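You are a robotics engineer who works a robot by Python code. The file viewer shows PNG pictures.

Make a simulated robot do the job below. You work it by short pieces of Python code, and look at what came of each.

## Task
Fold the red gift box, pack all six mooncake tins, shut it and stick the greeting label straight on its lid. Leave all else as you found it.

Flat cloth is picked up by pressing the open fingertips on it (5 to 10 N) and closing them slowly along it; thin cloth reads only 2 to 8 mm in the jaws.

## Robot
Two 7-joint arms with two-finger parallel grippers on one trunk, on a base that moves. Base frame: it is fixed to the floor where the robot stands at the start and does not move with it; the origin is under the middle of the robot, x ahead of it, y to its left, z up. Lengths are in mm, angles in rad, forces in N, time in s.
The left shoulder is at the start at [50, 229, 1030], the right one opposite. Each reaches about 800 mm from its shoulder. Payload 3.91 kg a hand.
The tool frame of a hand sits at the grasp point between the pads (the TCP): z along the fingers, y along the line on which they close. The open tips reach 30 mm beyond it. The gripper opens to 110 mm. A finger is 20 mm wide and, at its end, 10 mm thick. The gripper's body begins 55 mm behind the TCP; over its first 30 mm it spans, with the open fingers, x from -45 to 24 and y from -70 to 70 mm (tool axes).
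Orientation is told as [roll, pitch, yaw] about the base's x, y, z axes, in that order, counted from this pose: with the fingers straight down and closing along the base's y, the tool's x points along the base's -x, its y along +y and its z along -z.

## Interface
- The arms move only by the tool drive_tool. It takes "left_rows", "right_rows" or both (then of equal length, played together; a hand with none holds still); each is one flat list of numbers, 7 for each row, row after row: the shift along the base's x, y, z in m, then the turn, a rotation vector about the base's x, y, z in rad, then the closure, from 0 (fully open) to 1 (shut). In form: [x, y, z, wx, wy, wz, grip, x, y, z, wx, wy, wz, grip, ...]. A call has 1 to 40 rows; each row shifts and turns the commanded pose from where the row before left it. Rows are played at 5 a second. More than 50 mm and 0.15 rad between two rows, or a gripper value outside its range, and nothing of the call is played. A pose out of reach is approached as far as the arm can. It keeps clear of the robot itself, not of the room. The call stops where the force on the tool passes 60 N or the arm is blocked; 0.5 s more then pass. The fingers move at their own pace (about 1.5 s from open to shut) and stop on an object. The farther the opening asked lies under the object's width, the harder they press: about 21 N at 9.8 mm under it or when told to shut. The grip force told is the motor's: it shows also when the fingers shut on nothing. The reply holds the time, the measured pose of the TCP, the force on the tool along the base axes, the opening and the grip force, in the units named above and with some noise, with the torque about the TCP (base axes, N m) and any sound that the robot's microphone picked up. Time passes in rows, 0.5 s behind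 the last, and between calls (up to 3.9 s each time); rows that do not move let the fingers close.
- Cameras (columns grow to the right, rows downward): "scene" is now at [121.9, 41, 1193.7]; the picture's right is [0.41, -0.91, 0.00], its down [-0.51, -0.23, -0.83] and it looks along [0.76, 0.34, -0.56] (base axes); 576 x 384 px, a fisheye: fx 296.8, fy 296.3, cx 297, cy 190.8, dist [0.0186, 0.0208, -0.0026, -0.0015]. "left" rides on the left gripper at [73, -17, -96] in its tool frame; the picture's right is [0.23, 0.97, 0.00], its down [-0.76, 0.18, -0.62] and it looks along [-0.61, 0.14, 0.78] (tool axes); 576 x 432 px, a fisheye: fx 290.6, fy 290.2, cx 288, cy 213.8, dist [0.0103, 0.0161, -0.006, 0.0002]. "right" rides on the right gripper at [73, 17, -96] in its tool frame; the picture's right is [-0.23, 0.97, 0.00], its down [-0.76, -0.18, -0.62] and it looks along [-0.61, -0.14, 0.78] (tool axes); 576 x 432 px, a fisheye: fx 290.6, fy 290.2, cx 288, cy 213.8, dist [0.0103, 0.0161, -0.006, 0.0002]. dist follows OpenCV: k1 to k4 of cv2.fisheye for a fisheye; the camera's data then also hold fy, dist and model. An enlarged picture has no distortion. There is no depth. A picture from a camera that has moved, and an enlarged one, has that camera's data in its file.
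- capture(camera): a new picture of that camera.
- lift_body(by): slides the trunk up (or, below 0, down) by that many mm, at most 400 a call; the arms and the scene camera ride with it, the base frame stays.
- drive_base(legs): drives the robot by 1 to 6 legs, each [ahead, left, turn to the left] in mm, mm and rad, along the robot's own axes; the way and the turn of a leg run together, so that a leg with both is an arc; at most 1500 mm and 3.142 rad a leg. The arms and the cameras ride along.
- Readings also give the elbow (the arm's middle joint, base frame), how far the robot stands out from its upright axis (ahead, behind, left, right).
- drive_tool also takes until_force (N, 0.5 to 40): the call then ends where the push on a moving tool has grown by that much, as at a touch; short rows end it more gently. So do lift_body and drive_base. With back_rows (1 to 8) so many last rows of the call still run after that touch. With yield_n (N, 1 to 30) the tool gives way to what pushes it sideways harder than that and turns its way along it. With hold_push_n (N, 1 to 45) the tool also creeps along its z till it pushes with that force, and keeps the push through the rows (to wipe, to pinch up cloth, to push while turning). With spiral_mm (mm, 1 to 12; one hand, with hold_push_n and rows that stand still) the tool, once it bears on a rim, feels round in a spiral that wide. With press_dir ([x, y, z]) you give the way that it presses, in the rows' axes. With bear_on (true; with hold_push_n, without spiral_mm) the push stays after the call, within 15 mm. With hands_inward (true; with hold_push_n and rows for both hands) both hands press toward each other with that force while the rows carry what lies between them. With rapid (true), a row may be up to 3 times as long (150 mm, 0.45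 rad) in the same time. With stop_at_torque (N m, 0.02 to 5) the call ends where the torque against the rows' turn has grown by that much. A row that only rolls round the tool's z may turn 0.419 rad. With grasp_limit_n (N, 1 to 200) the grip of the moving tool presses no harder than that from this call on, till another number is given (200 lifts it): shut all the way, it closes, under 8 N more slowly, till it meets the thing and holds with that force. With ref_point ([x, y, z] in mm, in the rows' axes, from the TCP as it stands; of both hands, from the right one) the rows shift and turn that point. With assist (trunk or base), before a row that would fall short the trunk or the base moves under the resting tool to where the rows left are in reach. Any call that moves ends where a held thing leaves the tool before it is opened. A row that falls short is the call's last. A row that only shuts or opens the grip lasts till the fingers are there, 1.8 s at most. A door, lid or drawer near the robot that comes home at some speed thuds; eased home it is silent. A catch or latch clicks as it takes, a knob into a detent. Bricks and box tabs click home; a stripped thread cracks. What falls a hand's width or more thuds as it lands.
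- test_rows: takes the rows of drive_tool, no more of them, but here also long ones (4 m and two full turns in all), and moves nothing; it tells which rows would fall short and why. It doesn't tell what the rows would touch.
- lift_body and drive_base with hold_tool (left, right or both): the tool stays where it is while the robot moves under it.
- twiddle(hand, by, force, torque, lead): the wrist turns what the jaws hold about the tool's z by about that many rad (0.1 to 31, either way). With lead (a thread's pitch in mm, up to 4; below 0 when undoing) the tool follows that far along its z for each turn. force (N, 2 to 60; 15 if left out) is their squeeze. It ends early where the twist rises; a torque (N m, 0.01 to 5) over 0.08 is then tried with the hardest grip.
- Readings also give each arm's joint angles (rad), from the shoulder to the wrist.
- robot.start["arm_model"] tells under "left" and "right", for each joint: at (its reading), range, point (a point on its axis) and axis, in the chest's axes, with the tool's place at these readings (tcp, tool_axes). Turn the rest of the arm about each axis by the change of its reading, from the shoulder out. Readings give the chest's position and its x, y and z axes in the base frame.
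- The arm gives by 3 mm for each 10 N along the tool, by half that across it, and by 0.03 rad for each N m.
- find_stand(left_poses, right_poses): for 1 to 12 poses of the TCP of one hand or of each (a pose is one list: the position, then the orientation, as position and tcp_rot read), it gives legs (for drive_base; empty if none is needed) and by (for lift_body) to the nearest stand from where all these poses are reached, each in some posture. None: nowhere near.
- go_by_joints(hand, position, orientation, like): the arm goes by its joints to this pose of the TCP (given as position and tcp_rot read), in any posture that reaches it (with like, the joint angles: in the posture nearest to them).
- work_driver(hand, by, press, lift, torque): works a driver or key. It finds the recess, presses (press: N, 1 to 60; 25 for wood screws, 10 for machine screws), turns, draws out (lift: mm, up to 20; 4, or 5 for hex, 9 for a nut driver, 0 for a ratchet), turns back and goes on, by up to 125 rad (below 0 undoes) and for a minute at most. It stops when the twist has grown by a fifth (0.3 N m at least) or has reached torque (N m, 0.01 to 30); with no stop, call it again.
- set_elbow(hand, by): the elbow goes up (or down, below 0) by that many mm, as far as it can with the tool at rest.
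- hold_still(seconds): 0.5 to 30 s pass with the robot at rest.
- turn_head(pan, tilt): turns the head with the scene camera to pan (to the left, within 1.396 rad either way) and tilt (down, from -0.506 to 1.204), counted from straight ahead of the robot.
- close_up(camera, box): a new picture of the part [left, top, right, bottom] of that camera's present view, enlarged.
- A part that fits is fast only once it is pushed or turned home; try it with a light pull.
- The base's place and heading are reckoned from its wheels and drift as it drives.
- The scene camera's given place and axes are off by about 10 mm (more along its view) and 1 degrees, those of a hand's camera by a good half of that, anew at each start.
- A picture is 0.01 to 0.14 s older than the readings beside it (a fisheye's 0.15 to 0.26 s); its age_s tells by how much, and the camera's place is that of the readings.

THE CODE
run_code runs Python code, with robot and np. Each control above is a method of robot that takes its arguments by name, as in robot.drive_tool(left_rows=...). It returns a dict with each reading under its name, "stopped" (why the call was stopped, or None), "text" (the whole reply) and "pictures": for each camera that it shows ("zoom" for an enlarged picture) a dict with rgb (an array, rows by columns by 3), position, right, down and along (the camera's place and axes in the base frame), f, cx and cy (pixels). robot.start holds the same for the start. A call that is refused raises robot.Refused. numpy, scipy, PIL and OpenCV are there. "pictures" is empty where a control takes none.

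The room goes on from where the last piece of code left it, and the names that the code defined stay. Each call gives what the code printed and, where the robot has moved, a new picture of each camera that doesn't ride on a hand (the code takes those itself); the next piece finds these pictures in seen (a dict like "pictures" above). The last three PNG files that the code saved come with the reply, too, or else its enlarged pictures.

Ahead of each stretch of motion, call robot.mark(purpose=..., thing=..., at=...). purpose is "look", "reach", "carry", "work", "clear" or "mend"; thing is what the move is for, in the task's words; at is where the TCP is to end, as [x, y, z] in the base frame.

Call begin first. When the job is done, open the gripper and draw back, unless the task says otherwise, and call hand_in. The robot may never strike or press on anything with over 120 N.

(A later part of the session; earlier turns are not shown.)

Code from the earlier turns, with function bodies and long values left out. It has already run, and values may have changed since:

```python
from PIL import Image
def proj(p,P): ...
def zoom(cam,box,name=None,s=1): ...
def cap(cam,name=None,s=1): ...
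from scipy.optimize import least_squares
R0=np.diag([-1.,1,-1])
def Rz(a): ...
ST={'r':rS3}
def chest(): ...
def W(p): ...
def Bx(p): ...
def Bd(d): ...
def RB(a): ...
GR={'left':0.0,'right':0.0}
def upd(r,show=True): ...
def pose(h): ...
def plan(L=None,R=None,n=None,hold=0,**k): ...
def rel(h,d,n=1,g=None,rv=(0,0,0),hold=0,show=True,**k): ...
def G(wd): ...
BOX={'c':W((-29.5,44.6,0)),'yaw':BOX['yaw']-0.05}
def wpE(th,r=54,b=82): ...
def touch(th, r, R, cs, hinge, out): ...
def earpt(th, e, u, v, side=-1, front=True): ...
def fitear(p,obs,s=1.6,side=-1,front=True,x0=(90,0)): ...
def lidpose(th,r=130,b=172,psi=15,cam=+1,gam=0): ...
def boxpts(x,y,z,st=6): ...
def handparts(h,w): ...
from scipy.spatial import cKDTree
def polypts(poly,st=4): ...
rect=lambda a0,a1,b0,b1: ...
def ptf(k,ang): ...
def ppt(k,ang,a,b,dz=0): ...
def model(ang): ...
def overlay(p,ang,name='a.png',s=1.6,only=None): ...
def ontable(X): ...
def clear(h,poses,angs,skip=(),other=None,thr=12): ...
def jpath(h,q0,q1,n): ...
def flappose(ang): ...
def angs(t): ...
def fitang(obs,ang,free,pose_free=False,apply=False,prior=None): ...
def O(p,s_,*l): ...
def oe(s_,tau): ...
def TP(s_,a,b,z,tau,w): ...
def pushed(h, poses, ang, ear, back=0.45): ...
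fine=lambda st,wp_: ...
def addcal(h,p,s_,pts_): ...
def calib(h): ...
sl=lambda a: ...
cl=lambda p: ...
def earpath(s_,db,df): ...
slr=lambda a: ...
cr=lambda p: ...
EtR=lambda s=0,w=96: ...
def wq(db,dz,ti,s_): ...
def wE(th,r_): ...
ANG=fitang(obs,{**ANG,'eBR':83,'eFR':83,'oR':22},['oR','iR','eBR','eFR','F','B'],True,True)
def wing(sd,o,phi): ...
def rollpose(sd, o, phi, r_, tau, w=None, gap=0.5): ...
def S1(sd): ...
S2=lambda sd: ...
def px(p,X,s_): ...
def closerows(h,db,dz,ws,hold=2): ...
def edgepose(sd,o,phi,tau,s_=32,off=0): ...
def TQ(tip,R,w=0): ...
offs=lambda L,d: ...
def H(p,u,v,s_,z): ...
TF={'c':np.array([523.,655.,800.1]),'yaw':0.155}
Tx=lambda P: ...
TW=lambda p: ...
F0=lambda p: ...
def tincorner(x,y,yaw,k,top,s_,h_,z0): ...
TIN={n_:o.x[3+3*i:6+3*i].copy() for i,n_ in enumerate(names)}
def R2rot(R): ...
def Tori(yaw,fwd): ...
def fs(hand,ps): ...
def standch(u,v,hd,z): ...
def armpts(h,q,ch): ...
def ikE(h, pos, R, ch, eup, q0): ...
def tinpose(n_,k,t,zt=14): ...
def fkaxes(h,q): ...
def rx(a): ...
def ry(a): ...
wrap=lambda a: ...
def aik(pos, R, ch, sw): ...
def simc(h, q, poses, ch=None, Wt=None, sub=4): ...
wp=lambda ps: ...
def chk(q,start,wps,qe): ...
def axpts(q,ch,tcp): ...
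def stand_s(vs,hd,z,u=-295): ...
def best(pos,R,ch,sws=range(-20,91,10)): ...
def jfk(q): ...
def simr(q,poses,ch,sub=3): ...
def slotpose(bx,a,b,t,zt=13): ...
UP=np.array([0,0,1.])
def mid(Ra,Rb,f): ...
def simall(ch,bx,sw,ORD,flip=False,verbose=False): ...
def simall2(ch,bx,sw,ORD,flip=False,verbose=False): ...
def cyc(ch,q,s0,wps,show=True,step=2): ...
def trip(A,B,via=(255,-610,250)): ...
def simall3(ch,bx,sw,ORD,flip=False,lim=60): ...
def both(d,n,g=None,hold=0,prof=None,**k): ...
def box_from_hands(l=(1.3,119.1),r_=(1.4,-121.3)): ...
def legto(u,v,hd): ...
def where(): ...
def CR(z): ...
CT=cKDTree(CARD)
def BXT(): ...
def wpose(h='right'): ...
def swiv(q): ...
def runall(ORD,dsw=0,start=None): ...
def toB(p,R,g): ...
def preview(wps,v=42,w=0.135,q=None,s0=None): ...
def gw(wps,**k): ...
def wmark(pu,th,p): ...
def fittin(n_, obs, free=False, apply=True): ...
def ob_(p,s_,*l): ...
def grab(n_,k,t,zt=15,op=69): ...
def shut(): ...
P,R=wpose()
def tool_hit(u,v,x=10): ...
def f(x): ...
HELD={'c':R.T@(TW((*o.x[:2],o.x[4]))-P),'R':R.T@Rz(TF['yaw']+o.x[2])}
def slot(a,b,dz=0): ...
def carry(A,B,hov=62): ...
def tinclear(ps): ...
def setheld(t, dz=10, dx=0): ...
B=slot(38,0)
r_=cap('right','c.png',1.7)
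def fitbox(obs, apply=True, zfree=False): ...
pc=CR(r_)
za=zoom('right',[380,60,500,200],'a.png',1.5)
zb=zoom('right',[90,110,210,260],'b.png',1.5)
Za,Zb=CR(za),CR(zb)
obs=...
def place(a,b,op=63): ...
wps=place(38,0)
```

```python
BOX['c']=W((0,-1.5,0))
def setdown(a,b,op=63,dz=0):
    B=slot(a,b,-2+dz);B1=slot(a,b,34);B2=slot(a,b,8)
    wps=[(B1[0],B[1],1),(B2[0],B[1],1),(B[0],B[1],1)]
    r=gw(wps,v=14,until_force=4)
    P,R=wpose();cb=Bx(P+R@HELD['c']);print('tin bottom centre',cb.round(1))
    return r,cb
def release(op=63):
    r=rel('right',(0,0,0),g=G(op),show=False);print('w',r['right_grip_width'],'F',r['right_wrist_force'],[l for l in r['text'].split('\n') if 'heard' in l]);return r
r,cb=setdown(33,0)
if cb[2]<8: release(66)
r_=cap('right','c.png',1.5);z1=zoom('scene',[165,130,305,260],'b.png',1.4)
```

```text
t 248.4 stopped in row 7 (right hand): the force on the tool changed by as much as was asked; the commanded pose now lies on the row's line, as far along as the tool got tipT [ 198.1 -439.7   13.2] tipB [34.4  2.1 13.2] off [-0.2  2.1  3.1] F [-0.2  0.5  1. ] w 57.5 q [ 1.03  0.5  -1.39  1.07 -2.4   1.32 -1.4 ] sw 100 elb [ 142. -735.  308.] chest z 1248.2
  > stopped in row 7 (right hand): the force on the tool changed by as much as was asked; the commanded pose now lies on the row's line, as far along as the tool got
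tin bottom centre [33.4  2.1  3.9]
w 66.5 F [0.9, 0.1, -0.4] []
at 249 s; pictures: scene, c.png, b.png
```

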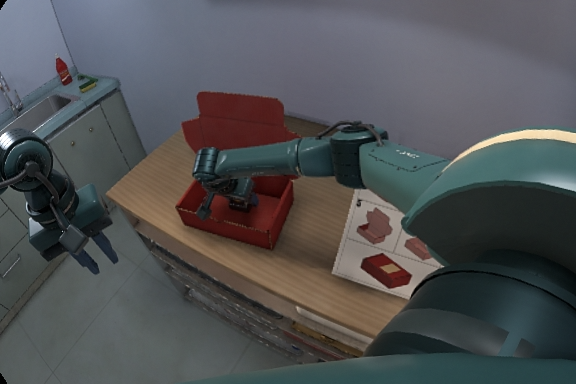

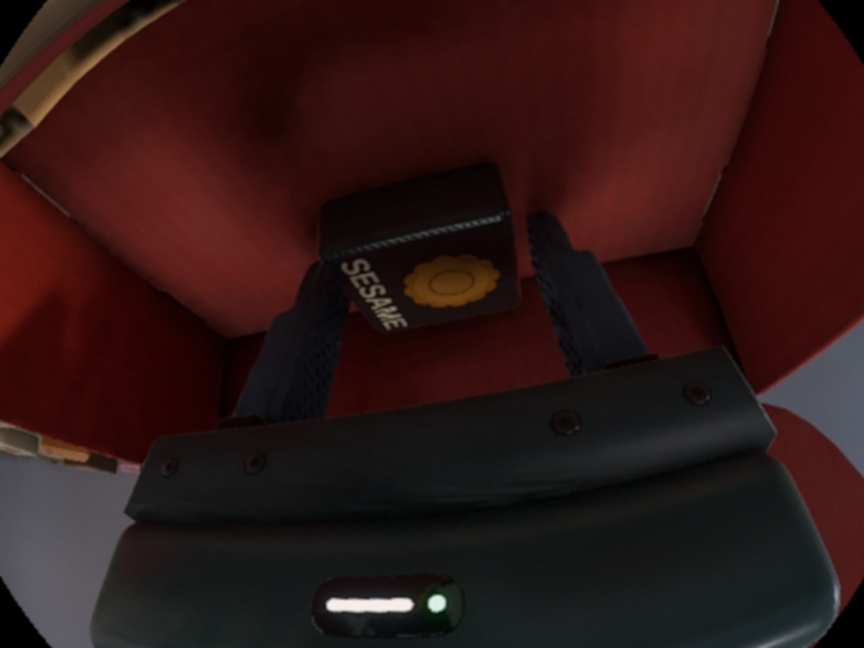

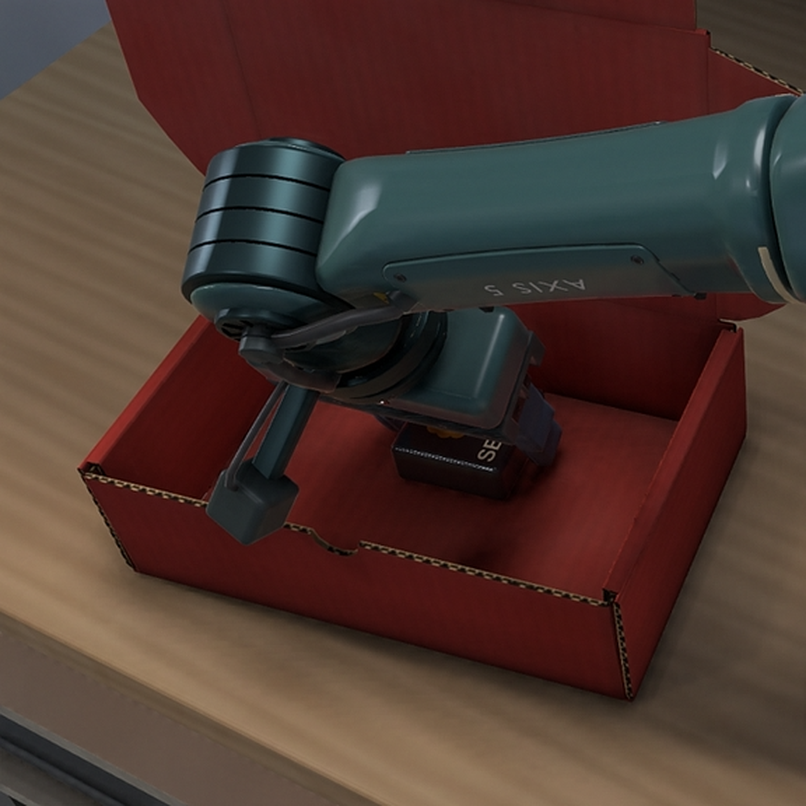

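```python
pc=CR(r_)
def fit_rel(boxobs,tinobs,x0=(33,0)):
    def f(x):
        e=[(proj(p,W(Rz(x[2]/1000)@np.array(q,float)+[x[0],x[1],x[3]]))+0.5)*s_-0.5-[u,v] for p,s_,q,u,v in boxobs]
        e+=[(proj(p,W(Rz(x[2]/1000)@tincorner(x[4],x[5],x[6],k,t,58,22,2.8)+[x[0],x[1],x[3]]))+0.5)*s_-0.5-[u,v] for p,s_,k,t,u,v in tinobs]
        return np.ravel(e)
    o=least_squares(f,np.r_[0,0,0,0,x0,0]+1e-3);print('box',o.x[:4].round(1),'tin',o.x[4:6].round(1),np.degrees(o.x[6]).round(1),o.fun.round(0));return o.x
bo=[(pc,1.5,*x) for x in(((73.5,116.1,3.5),695,240),((73.5,-116.1,3.5),226,338),((76.5,116.1,75.3),755,394),((26,115.3,2.8),724,168),((58,115.3,2.8),704,218),((-26,-115.3,2.8),78,220),((-58,-115.3,2.8),14,168))]
to=ob_(r_,1.5,(2,1,318,250),(3,1,383,335),(0,1,520,303),(1,1,515,212),(2,0,322,201),(1,0,498,161))
x=fit_rel(bo,to)
```

```text
box [-1.1  1.8 -3.2  0.4] tin [33.7 -0.9] -0.2 [ 1. -0.  0. -4. -4. -4.  2. -1. -1.  0.  0.  2.  0. -0. -0.  6. -4. -2.
  2.  3.  1. -0. -1. -0.  2. -3.]
at 249 s; pictures: none, as the robot has not moved
```

```python
print(pose('right')[0].round(1))
BOX['c']=W((-0.5,2.3,0))
def fetch(A,op=80,end=0):
    P,R=wpose();a,b=Tx(A[0]),Tx(P);g=G(op)
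    return [(P+UP*80-Rz(BOX['yaw'])@[10,0,0],R,GR['right']),(TW((b[0]-22,0.45*b[1]+0.55*-570,235)),R,g),(TW((268,-626,275)),mid(R,A[1],.2),g),(TW((408,-680,240)),mid(R,A[1],.55),g),(TW((0.6*a[0]+0.4*455,0.55*a[1]+0.45*-740,165)),mid(R,A[1],.9),g),(A[0]+UP*60,A[1],g)]+([(A[0]+UP*end,A[1],g)] if end<60 else [])
A=tinpose('brown',0,18,14)[:2];wps=fetch(A);ps,Q=preview(wps)
clear('right',[toB(*x) for x in ps[2:]],ANG,thr=25)
```

```text
[22.2  1.9 40.8]
rows 23 arm-card 88@22 hand-card 37 err 2 margin 0.18(j6) dq 0.16 sw 43 [ 0.73  1.44 -1.63  0.82 -1.08  0.59 -2.76] elbow [ 226. -994.  403.]
   ('f+', 'lid') rows 6 - 6 min (6, 23.7)
   ('f+', 'tuck') rows 6 - 6 min (6, 18.6)
   ('f+', 'table') rows 20 - 20 min (20, 10.9)
   ('f-', 'table') rows 20 - 20 min (20, 10.9)
at 249 s; pictures: none, as the robot has not moved
```

```python
def fetch(A,op=80,end=0):
    P,R=wpose();a,b=Tx(A[0]),Tx(P);g=G(op)
    return [(P+UP*80-Rz(BOX['yaw'])@[10,0,0],R,GR['right']),(TW((min(b[0]-15,170),0.25*b[1]+0.75*-590,235)),R,g),(TW((266,-634,280)),mid(R,A[1],.2),g),(TW((415,-680,240)),mid(R,A[1],.55),g),(TW((0.6*a[0]+0.4*465,0.55*a[1]+0.45*-740,165)),mid(R,A[1],.9),g),(A[0]+UP*60,A[1],g)]+([(A[0]+UP*end,A[1],g)] if end<60 else [])
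wps=fetch(A);ps,Q=preview(wps)
clear('right',[toB(*x) for x in ps[2:]],ANG,thr=30)
wmark('reach','walnut mooncake tin',A[0])
r=gw(wps,v=42,w=0.135,hold=1)
r_=cap('right','c.png',1.7)
```

```text
rows 23 arm-card 88@22 hand-card 37 err 2 margin 0.19(j6) dq 0.19 sw 43 [ 0.72  1.44 -1.62  0.82 -1.09  0.59 -2.76] elbow [ 226. -994.  403.]
   ('f+', 'table') rows 20 - 20 min (20, 10.9)
   ('f-', 'table') rows 20 - 20 min (20, 10.9)
t 254.2 None tipT [ 527.  -932.4   12.8] tipB [ 286.5 -536.5   12.8] off [ 0.9 -2.1 -1.2] F [ 0.  -0.7  0.5] w 79.8 q [ 0.66  1.44 -1.55  0.82 -1.09  0.6  -2.76] sw 43 elb [ 224. -993.  402.] chest z 1248.2
at 254 s; pictures: scene, c.png
```

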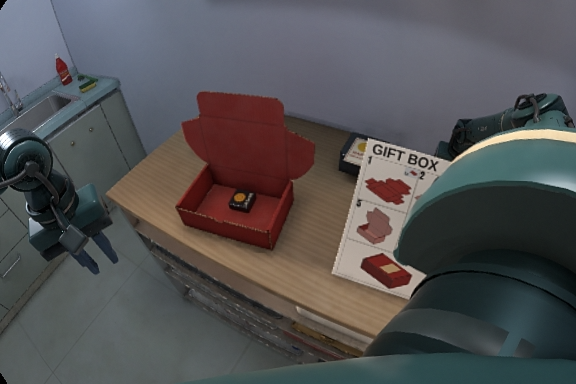

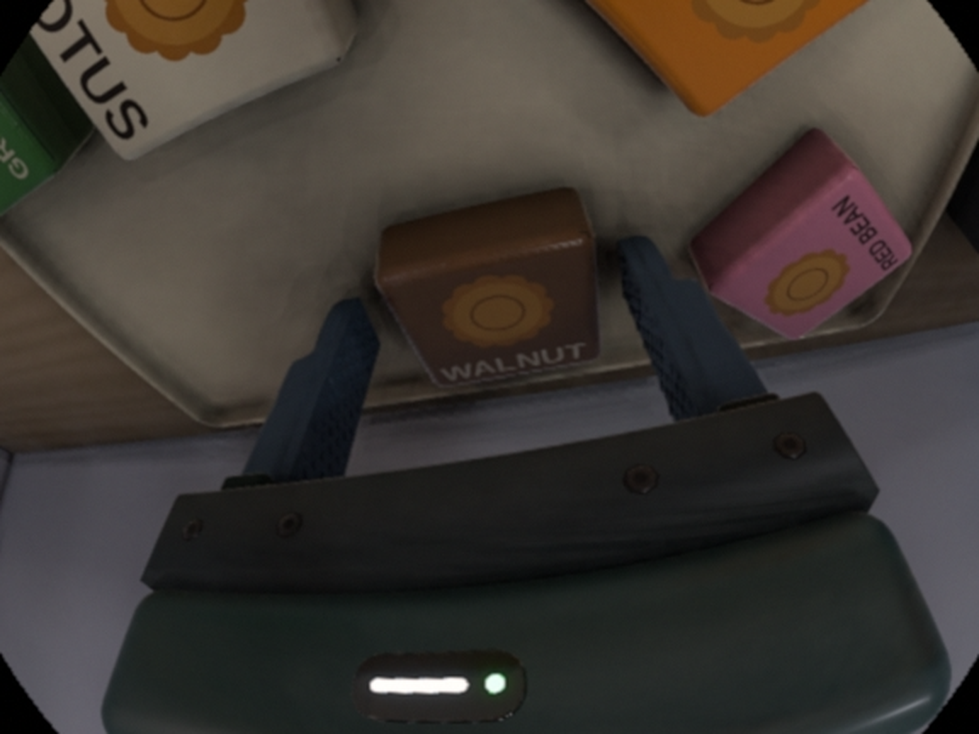

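```python
TS=[58,22,4.5]
fittin('brown',ob_(r_,1.7,(2,1,374,283),(3,1,437,390),(0,1,601,357),(1,1,597,237),(2,0,381,227),(1,0,576,184)))
fittin('pink',ob_(r_,1.7,(3,1,709,291),(2,1,855,167),(1,1,915,252),(0,1,795,341),(3,0,690,246),(2,0,815,127)))
fittin('beige',ob_(r_,1.7,(3,1,128,162),(0,1,343,62)))
zo=zoom('right',[360,0,520,70],'a.png',1.4);zl=zoom('right',[20,0,200,90],'b.png',1.4)
r=shut()
```

```text
brown [ 529.5 -932.4] 1.9 [] res [ 2. -2.  1. -3. -1.  1. -3. -1.  0.  1.  1.  1.]
pink [ 526.6 -826. ] -39.6 [] res [ 2.  2.  0.  3. -1. -1. -0. -2. -2. -2.  0. -1.]
beige [ 414.6 -978.3] 3.1 [] res [-5.  4.  3. -2.]
w 57.3 F [-0.5, 0.0, 0.3] gF 20.9 None
at 255 s; pictures: scene, a.png, b.png
```

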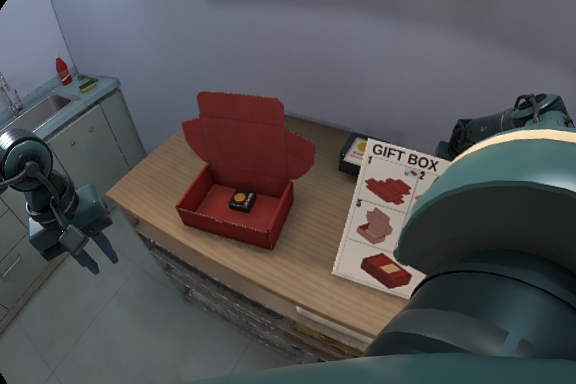

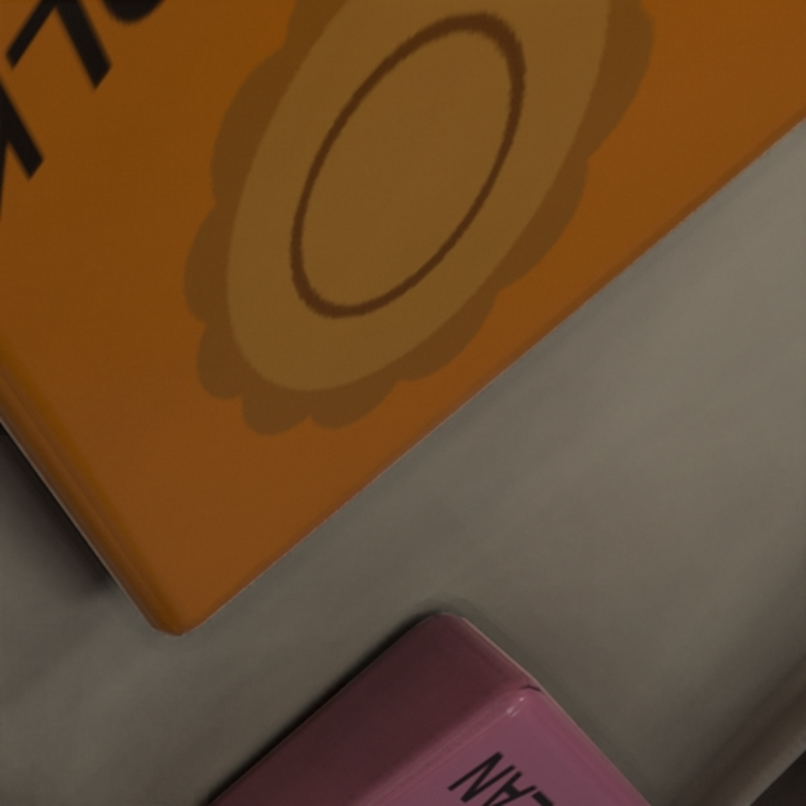

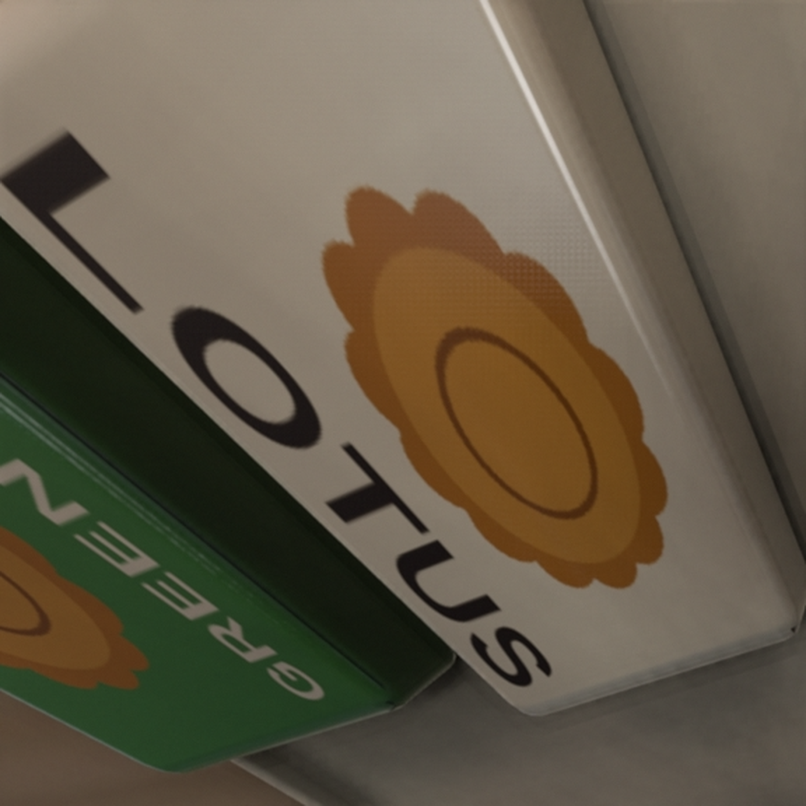

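```python
Zo=CR(zo);c0,e1,e2=[Tx(H(Zo,*uv,1.4,826.1)) for uv in((172,643),(805,118),(0,420))]
d1=(e1-c0)[:2]/np.linalg.norm((e1-c0)[:2]);d2=(e2-c0)[:2]/np.linalg.norm((e2-c0)[:2]);print(np.degrees(np.arctan2(*d1[::-1])),np.degrees(np.arctan2(*d2[::-1])),c0[:2]+29*(d1+d2),TIN['orange'])
TIN['orange']=np.r_[c0[:2]+29*(d1+d2),np.arctan2(*(d1+d2)[::-1])+np.pi*1.25]
def heldnow(n_,t):
    P,R=wpose();tip=P+R[:,2]*30;yaw=np.arctan2(-R[0,1],R[1,1]);d=Rz(-yaw)@(TW((*TIN[n_][:2],4.5))-tip);print('held',d.round(1));setheld(t,-d[2],d[0])
heldnow('brown',18)
def carry(a,b,bh,hov=34):
    A=wpose();B=slot(a,b);Bh=slot(a-1,bh,hov);a_,b_=Tx(A[0]),Tx(Bh[0]);R=B[1]
    return [(A[0]+UP*55,A[1],1),(TW((0.55*a_[0]+0.45*475,0.5*a_[1]+0.5*-740,178)),mid(A[1],R,.15),1),(TW((415,-676,248)),mid(A[1],R,.5),1),(TW((266,-632,285)),mid(A[1],R,.8),1),(TW((min(b_[0]-22,160),0.3*b_[1]+0.7*-590,240)),R,1),(slot(a-9,bh,100)[0],R,1),(Bh[0],R,1)]
wps=carry(33,-70.5,-61);ps,Q=preview(wps);clear('right',[toB(p[0],p[1],G(58)) for p in ps],ANG,thr=20);tinclear(ps)
```

```text
128.37114837335778 -139.83844440505084 [ 428.72372431 -874.79004754] [ 4.28162697e+02 -8.72801368e+02  7.12665203e-01]
held [ 2.4 -0.3 -8.2]
rows 22 arm-card 83@21 hand-card 36 err 1 margin 0.18(j6) dq 0.15 sw 100 [ 0.99  0.75 -1.29  1.41 -2.28  1.42 -1.42] elbow [ 189. -799.  320.]
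   ('f-', 'sR') rows 20 - 21 min (21, 12.1)
   ('f-', 'iR') rows 20 - 21 min (21, 12.1)
   ('f-', 'eBR') rows 21 - 21 min (21, 16.1)
   ('f-', 'oR') rows 21 - 21 min (21, 19.1)
tin-box 19@21
at 255 s; pictures: none, as the robot has not moved
```

```python
wmark('carry','walnut mooncake tin',slot(33,-70.5)[0])
r=gw(wps,v=42,w=0.135,hold=1)
r_=cap('right','c.png',1.7)
_=place(33,-70.5)
```

```text
t 260.5 None tipT [ 199.5 -500.8   46.4] tipB [ 27.2 -60.9  46.4] off [-2.5 -0.6  1.4] F [-1.1 -1.  -0.9] w 57.3 q [ 1.04  0.76 -1.38  1.42 -2.24  1.4  -1.39] sw 96 elb [ 193. -793.  330.] chest z 1246.2
rows 5 arm-card 77@4 hand-card 135 err 0 margin 0.59(j5) dq 0.03 sw 95 [ 0.98  0.75 -1.4   1.37 -2.27  1.31 -1.38] elbow [ 188. -800.  316.]
   ('f-', 'eBR') rows 0 - 4 min (1, 5.6)
   ('f-', 'sR') rows 0 - 4 min (4, -0.1)
   ('f-', 'iR') rows 0 - 4 min (4, 0.1)
   ('f-', 'oR') rows 1 - 4 min (4, 5.7)
   ('f+', 'base') rows 3 - 4 min (4, 2.6)
   ('f-', 'base') rows 3 - 4 min (4, 2.6)
   ('f+', 'table') rows 4 - 4 min (4, 5.4)
   ('f-', 'table') rows 4 - 4 min (4, 5.4)
   ('body', 'oR') rows 4 - 4 min (4, 5.6)
   ('body', 'sR') rows 4 - 4 min (4, 5.6)
   ('body', 'iR') rows 4 - 4 min (4, 5.6)
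at 261 s; pictures: scene, c.png
```

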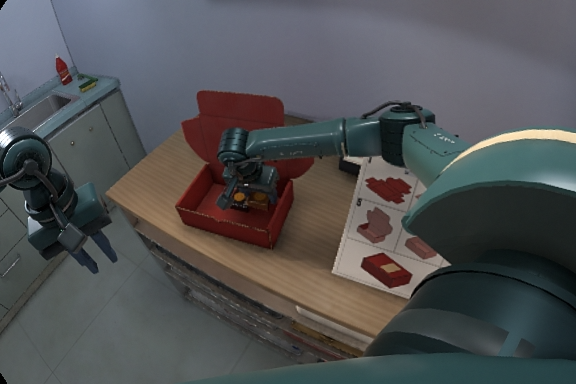

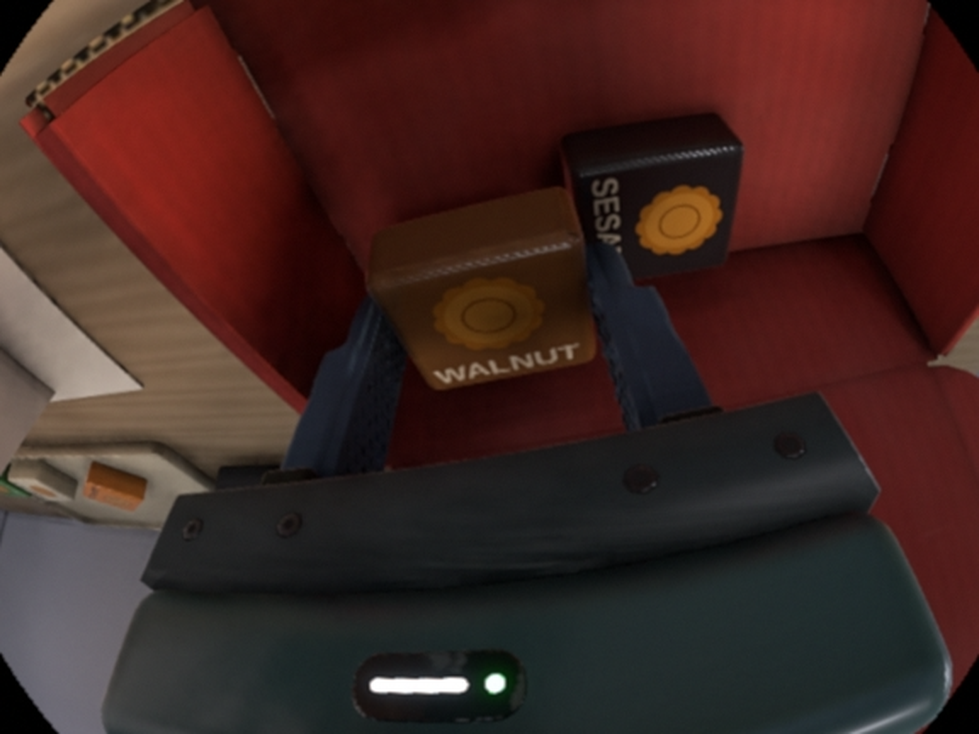

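```python
pc=CR(r_)
bo=[(pc,1.7,*x) for x in(((73.5,116.1,3.5),864,228),((76.5,116.1,75.3),938,355),((26,115.3,2.8),890,148),((58,115.3,2.8),873,198),((-26,-115.3,2.8),276,120),((-58,-115.3,2.8),238,54),((-73.5,-116.1,3.5),210,7),((-76.5,-116.1,75.3),53,122))]
to=ob_(r_,1.7,(2,1,574,174),(0,1,727,264),(1,1,745,146),(2,0,560,135),(1,0,718,111))
x=fit_rel(bo,to)
def heldfit(obs):
    P,R=wpose()
    def f(x): return np.ravel([(proj(p,P+R@(HELD['c']+x+HELD['R']@tincorner(0,0,0,k,t,58,22,0)))+0.5)*s_-0.5-[u,v] for p,s_,k,t,u,v in obs])
    o=least_squares(f,np.zeros(3)+1e-3);print('held offset (tool)',o.x.round(1),o.fun.round(0),'bottom centre',Bx(P+R@HELD['c']).round(1));return o.x
heldfit(ob_(r_,1.7,(2,1,366,288),(3,1,432,394),(0,1,598,359),(1,1,585,235),(2,0,371,232),(1,0,566,183)))
```

```text
box [-0.5  1.3 -2.3  3.3] tin [33.6 -0.3] 1.0 [-1. -2. -2. -2.  2. -2. -2.  3.  3.  8. -5. -9. -4. -3.  5.  2. -3. -0.
  1.  3.  3. -1. -2.  1.  3. -0.]
held offset (tool) [ 0.5  0.9 -1.6] [-2. -1.  1. -3. -1.  1. -0.  2. -1. -1.  2.  1.] bottom centre [ 29.6 -60.9  38.3]
at 261 s; pictures: none, as the robot has not moved
```

```python
def setdown(a,b,dz=0):
    B=slot(a,b,-2+dz);B1=slot(a,b,24);B2=slot(a,b,8)
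    wps=[(B1[0],B[1],1),(B2[0],B[1],1),(B[0],B[1],1)]
    r=gw(wps,v=10,until_force=5)
    P,R=wpose();cb=Bx(P+R@HELD['c']);print('tin bottom centre',cb.round(1))
    return r,cb
r,cb=setdown(33,-70.2)
if cb[2]<7: release(62)
r_=cap('right','c.png',1.5)
```

```text
t 263.0 stopped in row 6 (right hand): the force on the tool changed by as much as was asked; the commanded pose now lies on the row's line, as far along as the tool got tipT [ 205.9 -508.6   12.4] tipB [ 32.3 -69.4  12.4] off [1.4 1.1 3.4] F [-0.5 -0.3  0.7] w 57.3 q [ 0.99  0.75 -1.39  1.37 -2.27  1.31 -1.38] sw 95 elb [ 190. -803.  316.] chest z 1246.2
  > stopped in row 6 (right hand): the force on the tool changed by as much as was asked; the commanded pose now lies on the row's line, as far along as the tool got
tin bottom centre [ 34.7 -69.4   4.2]
w 62.2 F [0.4, 0.1, -0.2] []
at 264 s; pictures: scene, c.png
```

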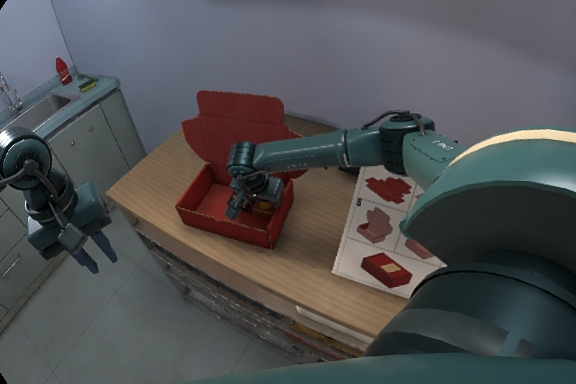

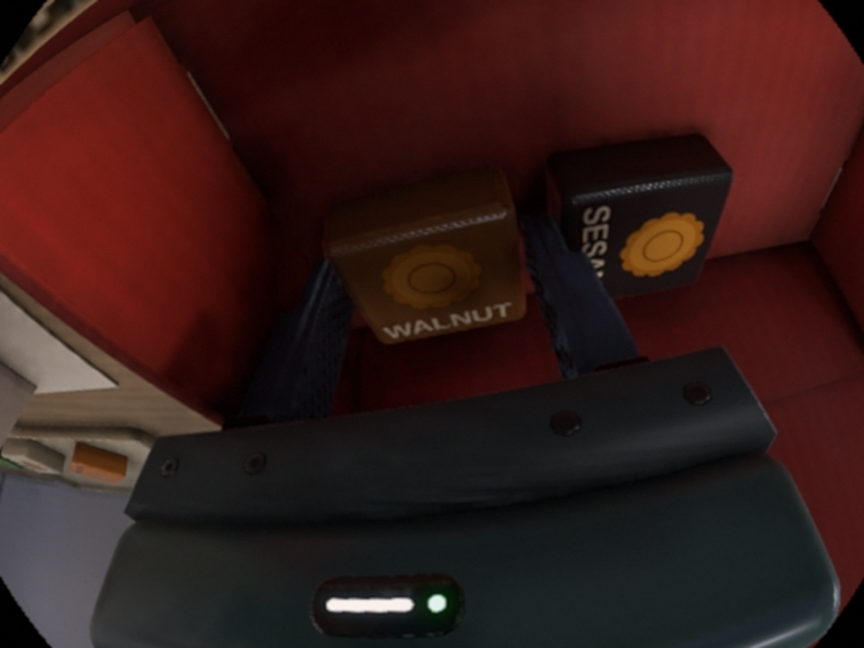

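```python
def fetch(A,op=80,end=0):
    P,R=wpose();a,b=Tx(A[0]),Tx(P);g=G(op);sb=np.sign(Bx(P)[1])*(abs(Bx(P)[1])>30);Rb=Rz(BOX['yaw'])
    return [(P+UP*20,R,GR['right']),(P+UP*45-Rb@[3,5*sb,0],R,GR['right']),(P+UP*92-Rb@[12,4*sb-3*(sb>0),0],R,GR['right']),(TW((min(b[0]-15,170),0.25*b[1]+0.75*-590,235)),R,g),(TW((266,-634,280)),mid(R,A[1],.2),g),(TW((415,-680,240)),mid(R,A[1],.55),g),(TW((0.6*a[0]+0.4*465,0.55*a[1]+0.45*-740,165)),mid(R,A[1],.9),g),(A[0]+UP*60,A[1],g)]+([(A[0]+UP*end,A[1],g)] if end<60 else [])
q=np.array(ST['r']['right_joint angles'])
for t in (16,20,24):
    A=tinpose('pink',0,t,13.5)[:2];wps=fetch(A);ps,Q=preview(wps)
    for d in (-8,-16):
        q2=min(aik(*wpose(),chest(),swiv(q)+d),key=lambda x:np.abs(x-q).sum());print('  ',d,axpts(q2,chest(),wpose()[0])[0].round(0),end=' ');preview(wps,q=q2)
```

```text
rows 20 arm-card 54@19 hand-card 31 err 1 margin 0.22(j6) dq 0.17 sw 77 [ 0.88  1.05 -1.25  0.39 -1.71  1.05 -1.89] elbow [ 221. -885.  342.]
   -8 [ 195. -790.  339.] rows 20 arm-card 59@19 hand-card 31 err 1 margin 0.29(j6) dq 0.17 sw 66 [ 0.95  1.05 -1.48  0.39 -1.54  1.02 -1.89] elbow [ 223. -882.  348.]
   -16 [ 197. -779.  361.] rows 20 arm-card 64@19 hand-card 31 err 1 margin 0.35(j6) dq 0.17 sw 57 [ 1.01  1.05 -1.7   0.39 -1.37  0.99 -1.89] elbow [ 224. -879.  354.]
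rows 20 arm-card 56@19 hand-card 31 err 1 margin 0.22(j6) dq 0.15 sw 74 [ 0.86  1.09 -1.29  0.52 -1.79  1.03 -1.74] elbow [ 223. -897.  346.]
   -8 [ 195. -790.  339.] rows 20 arm-card 62@19 hand-card 31 err 1 margin 0.29(j6) dq 0.15 sw 65 [ 0.95  1.1  -1.53  0.52 -1.64  0.99 -1.74] elbow [ 225. -893.  355.]
   -16 [ 197. -779.  361.] rows 20 arm-card 68@19 hand-card 31 err 1 margin 0.35(j6) dq 0.15 sw 56 [ 1.04  1.09 -1.75  0.52 -1.49  0.95 -1.74] elbow [ 227. -888.  362.]
rows 20 arm-card 55@19 hand-card 31 err 1 margin 0.21(j6) dq 0.14 sw 73 [ 0.86  1.11 -1.32  0.6  -1.88  1.03 -1.62] elbow [ 224. -903.  348.]
   -8 [ 195. -790.  339.] rows 20 arm-card 63@19 hand-card 31 err 1 margin 0.29(j6) dq 0.14 sw 64 [ 0.96  1.11 -1.56  0.6  -1.74  0.98 -1.61] elbow [ 227. -898.  358.]
   -16 [ 197. -779.  361.] rows 20 arm-card 69@19 hand-card 31 err 1 margin 0.34(j6) dq 0.14 sw 55 [ 1.06  1.11 -1.79  0.6  -1.6   0.94 -1.6 ] elbow [ 229. -892.  366.]
at 264 s; pictures: none, as the robot has not moved
```

```python
def withsw(q,pose_,sw): 
    c_=aik(*pose_,chest(),sw);return min(c_,key=lambda x:np.abs(x-q).sum()) if c_ else None
A=tinpose('pink',0,22,13.5)[:2];wps=fetch(A,end=60);wps[-3]=(TW((425,-668,240)),)+wps[-3][1:];wps[-2]=(TW((500,-775,160)),)+wps[-2][1:]
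ps,Q=preview(wps);Hv=wps[-1][:2]
for sw in (50,40,30,20):
    q2=withsw(Q[-1],Hv,sw)
    if q2 is None: print(sw,'no');continue
    print(sw,q2.round(2),axpts(q2,chest(),Hv[0])[0].round(0),end=' ');preview([(*A,1)],q=q2,s0=Hv,v=18)
```

```text
rows 19 arm-card 80@0 hand-card 31 err 1 margin 0.22(j6) dq 0.16 sw 77 [ 0.93  1.26 -1.28  0.81 -1.89  1.16 -1.61] elbow [ 232. -935.  383.]
50 [ 1.48  1.22 -2.23  0.81 -1.47  0.98 -1.59] [ 239. -912.  423.] rows 5 arm-card 77@4 hand-card 148 err 0 margin 0.34(j3) dq 0.07 sw 40 [ 1.2   1.07 -2.17  0.57 -1.27  0.86 -1.69] elbow [ 230. -877.  377.]
40 [ 1.61  1.18 -2.51  0.81 -1.31  0.91 -1.6 ] [ 239. -899.  435.] rows 5 arm-card 80@4 hand-card 148 err 0 margin 0.06(j3) dq 0.09 sw 30 [ 1.27  1.04 -2.4   0.57 -1.08  0.82 -1.71] elbow [ 230. -867.  383.]
30 no
20 no
at 264 s; pictures: none, as the robot has not moved
```

```python
wmark('reach','red bean mooncake tin',A[0])
r=gw(wps,v=42,w=0.135)
r=upd(robot.set_elbow(hand='right',by=36),False);q=np.array(r['right_joint angles']);print(r['stopped'],q.round(2),swiv(q),Tx(r['right_elbow']).round(0))
ps,Q=preview([(*A,G(80))],v=18)
if min(CT.query(axpts(Q[i],chest(),ps[i][0])[1])[0].min() for i in range(len(ps)))>71:
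    r=gw([(*A,G(80))],v=20,hold=1)
r_=cap('right','c.png',1.7)
```

```text
t 267.8 None tipT [ 527.6 -824.4   73.1] tipB [ 303.2 -429.8   73.1] off [ 1.1  1.6 -0.3] F [0.9 0.2 0.8] w 80.2 q [ 0.89  1.23 -1.22  0.77 -1.91  1.16 -1.64] sw 79 elb [ 232. -931.  381.] chest z 1251.7
None [ 1.35  1.23 -2.04  0.77 -1.54  1.01 -1.61] 54.93369148414768 [ 237. -914.  415.]
rows 5 arm-card 71@4 hand-card 148 err 0 margin 0.48(j4) dq 0.07 sw 46 [ 1.11  1.06 -1.99  0.51 -1.36  0.89 -1.71] elbow [ 226. -877.  370.]
t 270.9 None tipT [ 525.1 -827.2   10.5] tipB [ 300.3 -432.2   10.5] off [-1.3 -1.4 -3. ] F [0.  0.1 0. ] w 80.2 q [ 1.11  1.08 -1.99  0.55 -1.39  0.88 -1.67] sw 46 elb [ 229. -883.  371.] chest z 1251.4
at 271 s; pictures: scene, c.png
```

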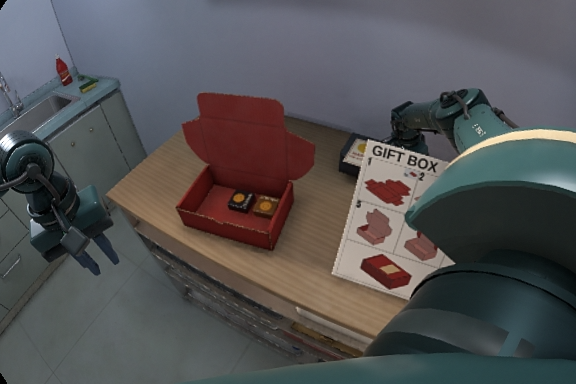

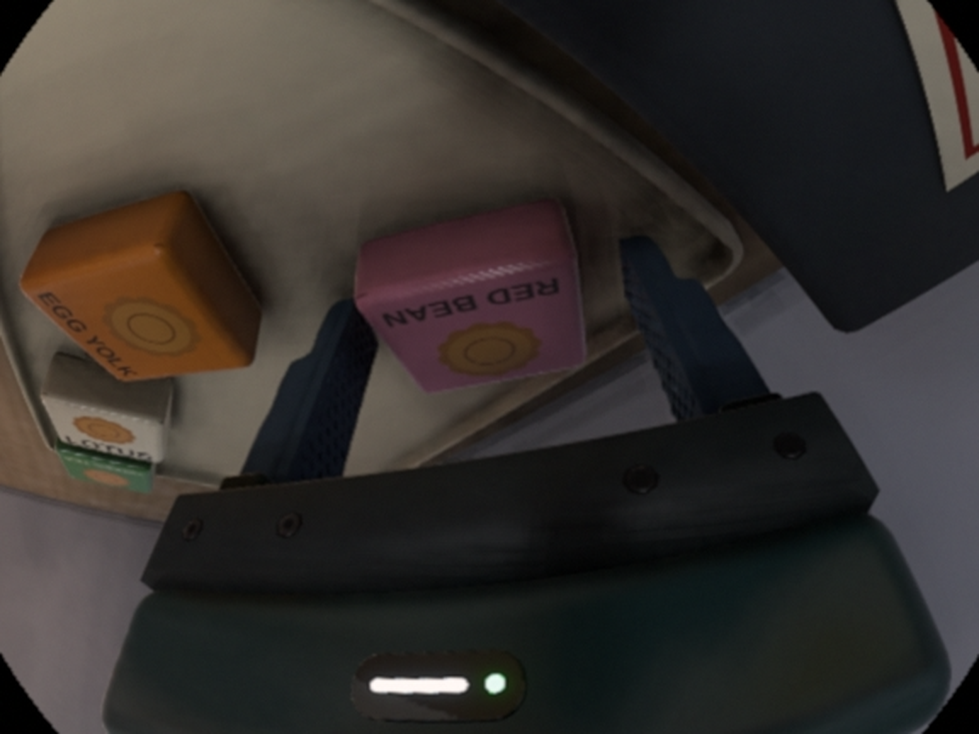

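```python
fittin('pink',ob_(r_,1.7,(2,1,354,301),(3,1,427,394),(0,1,587,364),(1,1,577,253),(2,0,361,241),(1,0,558,195)))
old=TIN['orange'].copy()
fittin('orange',ob_(r_,1.7,(2,1,19,285),(3,1,121,383),(0,1,253,366),(1,1,160,248),(2,0,50,226),(1,0,187,189),(0,0,263,309)) if False else ob_(r_,1.7,(1,1,19,285),(2,1,121,383),(3,1,253,366),(0,1,160,248),(1,0,50,226),(0,0,187,189),(3,0,263,309)));print(old)
P,R=wpose();d=TW((*TIN['pink'][:2],13.5))-(P+R[:,2]*30);print(d.round(1))
r=rel('right',Bd(d),n=2,g=G(66),show=False);r=shut();heldnow('pink',22)
```

```text
pink [ 524.1 -832. ] -40.2 [] res [ 1.  1. -1. -1. -0. -2. -1.  0. -1.  1.  2. -1.]
orange [ 427.4 -877.4] 38.6 [] res [-6.  2.  0. -1.  3.  1.  4.  0. -8.  4.  1. -2.  2.  2.]
[ 428.72372431 -874.79004754    6.96851243]
[-0.2 -4.9  3. ]
w 57.4 F [-0.4, -0.3, 0.4] gF 20.8 None
held [-0.3 -0.  -8.1]
at 273 s; pictures: scene
```

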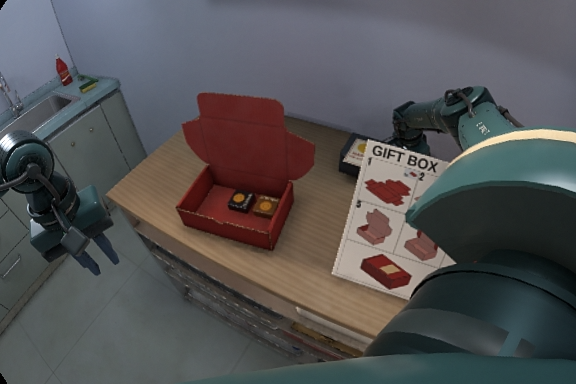

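```python
DISP=np.vstack([boxpts((420,548),(-738,-615),(0,78),6),boxpts((381,421),(-716,-636),(76,78),5)]);DT=cKDTree(DISP)
def dispclear(ps,tin=True):
    hp=np.vstack(list(handparts('right',80).values())+([boxpts((-29,29),(-29,29),(0,22),6)@HELD['R'].T+HELD['c']] if tin else []))
    X=[(hp@p[1].T+p[0]-TF['c'])@Rz(TF['yaw']) for p in ps];d=[DT.query(x)[0].min() for x in X];e=[CT.query(x)[0].min() for x in X]
    print('hand-dispenser %.0f@%d hand-card %.0f@%d'%(min(d),np.argmin(d),min(e),np.argmin(e)))
wps=carry(33,70.2,61);wps[1]=(TW((500,-775,180)),)+wps[1][1:];wps[2]=(TW((420,-664,250)),)+wps[2][1:]
ps,Q=preview(wps);clear('right',[toB(p[0],p[1],G(58)) for p in ps],ANG,thr=20);tinclear(ps);dispclear(ps)
preview([(*slot(33,70.2,0),1)],q=Q[-1],s0=wps[-1][:2],v=10);
```

```text
rows 22 arm-card 92@0 hand-card 34 err 1 margin 0.40(j6) dq 0.25 sw 73 [ 1.33  0.27 -1.89  0.72 -1.86  1.14 -1.48] elbow [ 101. -666.  372.]
   ('f+', 'eBL') rows 20 - 21 min (21, 16.1)
   ('f+', 'oL') rows 20 - 21 min (21, 19.1)
   ('f+', 'sL') rows 20 - 21 min (21, 12.1)
   ('f+', 'iL') rows 20 - 21 min (21, 12.1)
tin-box 19@21
hand-dispenser 24@0 hand-card 34@11
rows 5 arm-card 191@0 hand-card 267 err 0 margin 0.37(j4) dq 0.09 sw 75 [ 1.23  0.12 -1.87  0.4  -1.82  1.06 -1.63] elbow [  57. -651.  341.]
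at 273 s; pictures: none, as the robot has not moved
```

```python
wmark('carry','red bean mooncake tin',slot(33,70.2)[0])
r=gw(wps,v=42,w=0.135,hold=1)
r_=cap('right','c.png',1.7)
print(robot.test_rows(**plan(R=[toB(*slot(33,70.2,-2),1)],v=10)[0])['text'])
```

```text
t 277.3 None tipT [ 187.9 -380.    43.7] tipB [33.7 60.4 43.7] off [ 1.4 -0.2 -1.3] F [ 0.6  0.1 -0.3] w 57.4 q [ 1.34  0.27 -1.92  0.72 -1.84  1.13 -1.48] sw 72 elb [ 100. -664.  373.] chest z 1250.4
every row is in reach
at 277 s; pictures: scene, c.png
```

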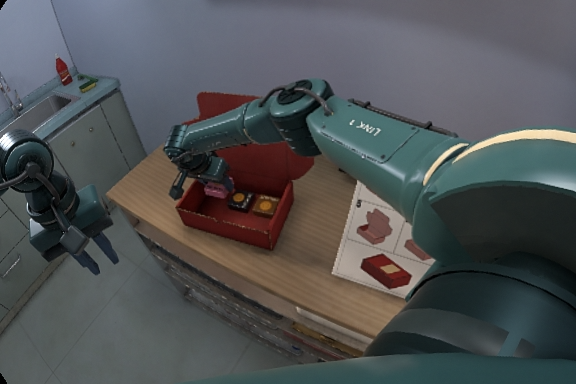

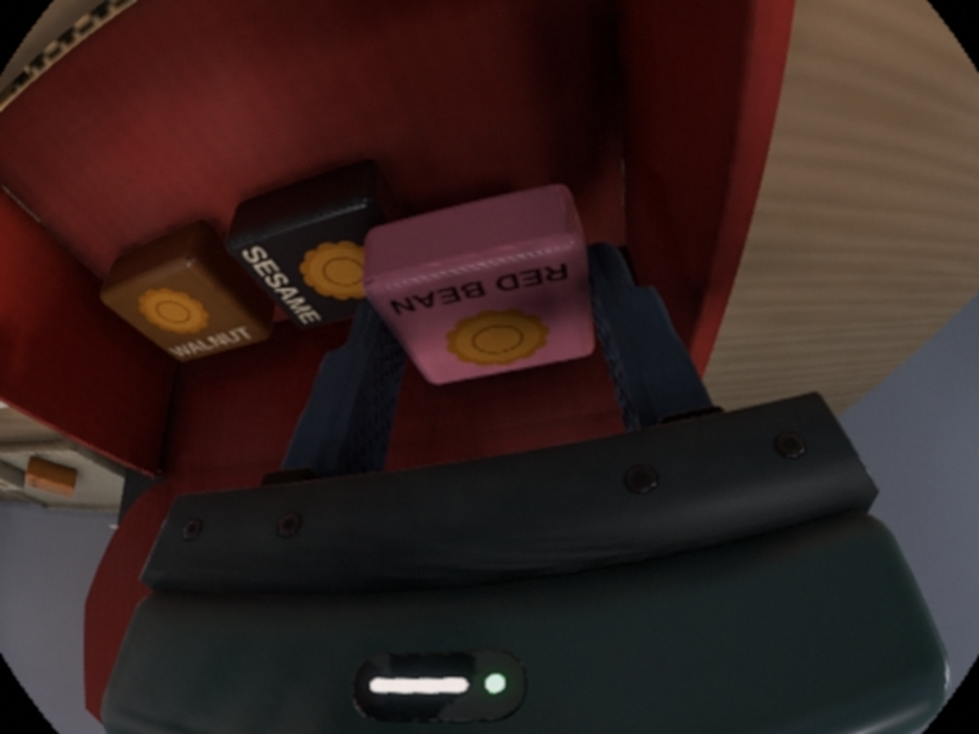

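```python
pc=CR(r_)
def HB(p,u,v,s_,z): return Bx(H(p,u,v,s_,800.1+z))
for nm,uv,z_ in(('black near-left top',(357,203),25),('black near-right top',(225,243),25),('black near-left bottom',(374,157),3),('black far-right top',(301,330),25),('wall top inner',(748,50),76),('wall top inner',(738,170),76),('wall top inner',(698,340),76),('wall top outer',(792,50),76),('wall top outer',(745,240),76),('wall foot',(624,160),3),('wall foot',(626,210),3),('wall foot',(622,30),3)):
    print(nm,HB(pc,*uv,1.7,z_).round(1),HB(pc,*uv,1.7,z_+3).round(1))
heldfit(ob_(r_,1.7,(2,1,361,291),(3,1,431,388),(0,1,597,353),(1,1,587,237),(2,0,367,230),(1,0,567,181)))
za=zoom('right',[120,60,260,200],'a.png',1.4)
```

```text
black near-left top [ 2.6 25.9 25. ] [ 0.2 27.2 28. ]
black near-right top [  1. -23.  25.] [ -1.4 -20.4  28. ]
black near-left bottom [ 3.1 29.9  3. ] [ 1.  30.9  6. ]
black far-right top [ 57.6 -25.4  25. ] [ 53.7 -22.7  28. ]
wall top inner [-53.1 112.1  76. ] [-54.8 110.4  79. ]
wall top inner [-28.7 114.   76. ] [-31.6 112.1  79. ]
wall top inner [ 33.1 114.9  76. ] [ 27.2 113.   79. ]
wall top outer [-52.8 119.9  76. ] [-54.5 117.7  79. ]
wall top outer [ -8.1 119.6  76. ] [-12.  117.5  79. ]
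wall foot [ 28.1 112.4   3. ] [ 25.5 111.5   6. ]
wall foot [ 54. 113.   3.] [ 50.8 112.1   6. ]
wall foot [-22.7 113.4   3. ] [-24.1 112.5   6. ]
held offset (tool) [ 1.  -1.7 -2.8] [-0. -1.  0. -2. -1.  1.  0.  2. -1. -1.  2.  0.] bottom centre [33.5 60.4 35.6]
at 277 s; pictures: a.png
```

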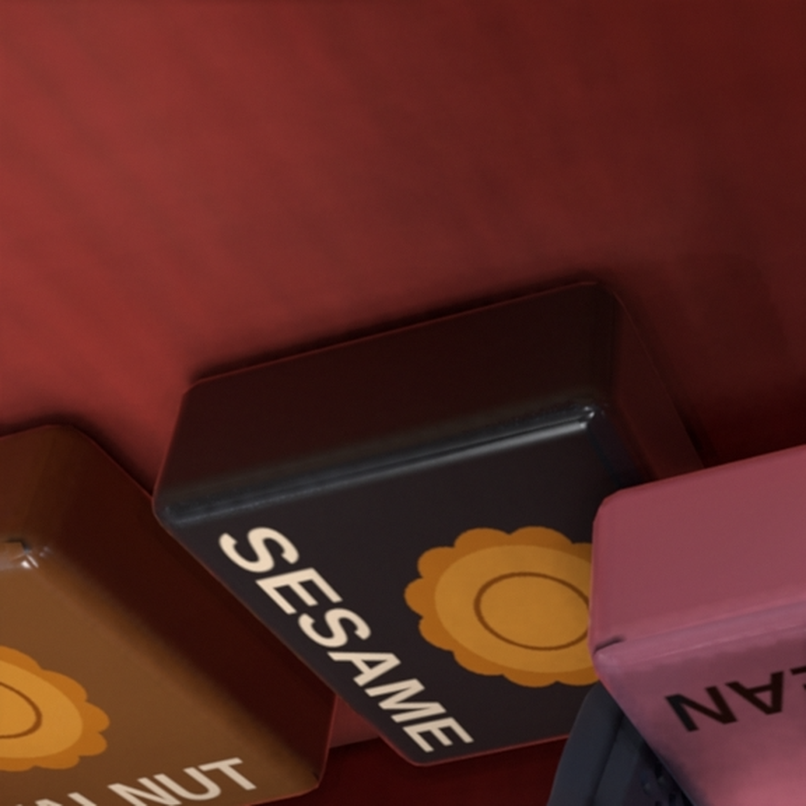

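```python
Za=CR(za)
to=[(Za,1.4,*x) for x in((2,1,150,515),(1,1,606,402),(3,1,412,772),(2,0,188,381),(1,0,608,276))]
def f(x): return np.ravel([(proj(p,W(tincorner(x[0],x[1],x[2],k,t,58,22,x[3])))+0.5)*s_-0.5-[u,v] for p,s_,k,t,u,v in to])
o=least_squares(f,[33,0,0.01,3]);print(o.x.round(2),o.fun.round(0))
zb=zoom('right',[320,0,480,240],'b.png',1.6);z1=zoom('scene',[165,130,305,260],'c.png',1.6)
im=np.array(Image.open('b.png')).astype(float);Image.fromarray(np.clip(im*2.2,0,255).astype(np.uint8)).save('b.png')
```

```text
[ 3.566e+01 -4.600e-01 -1.000e-02 -2.550e+00] [-1. -2.  1.  1.  3. -6. -5.  5.  3.  1.]
at 277 s; pictures: c.png, b.png
```

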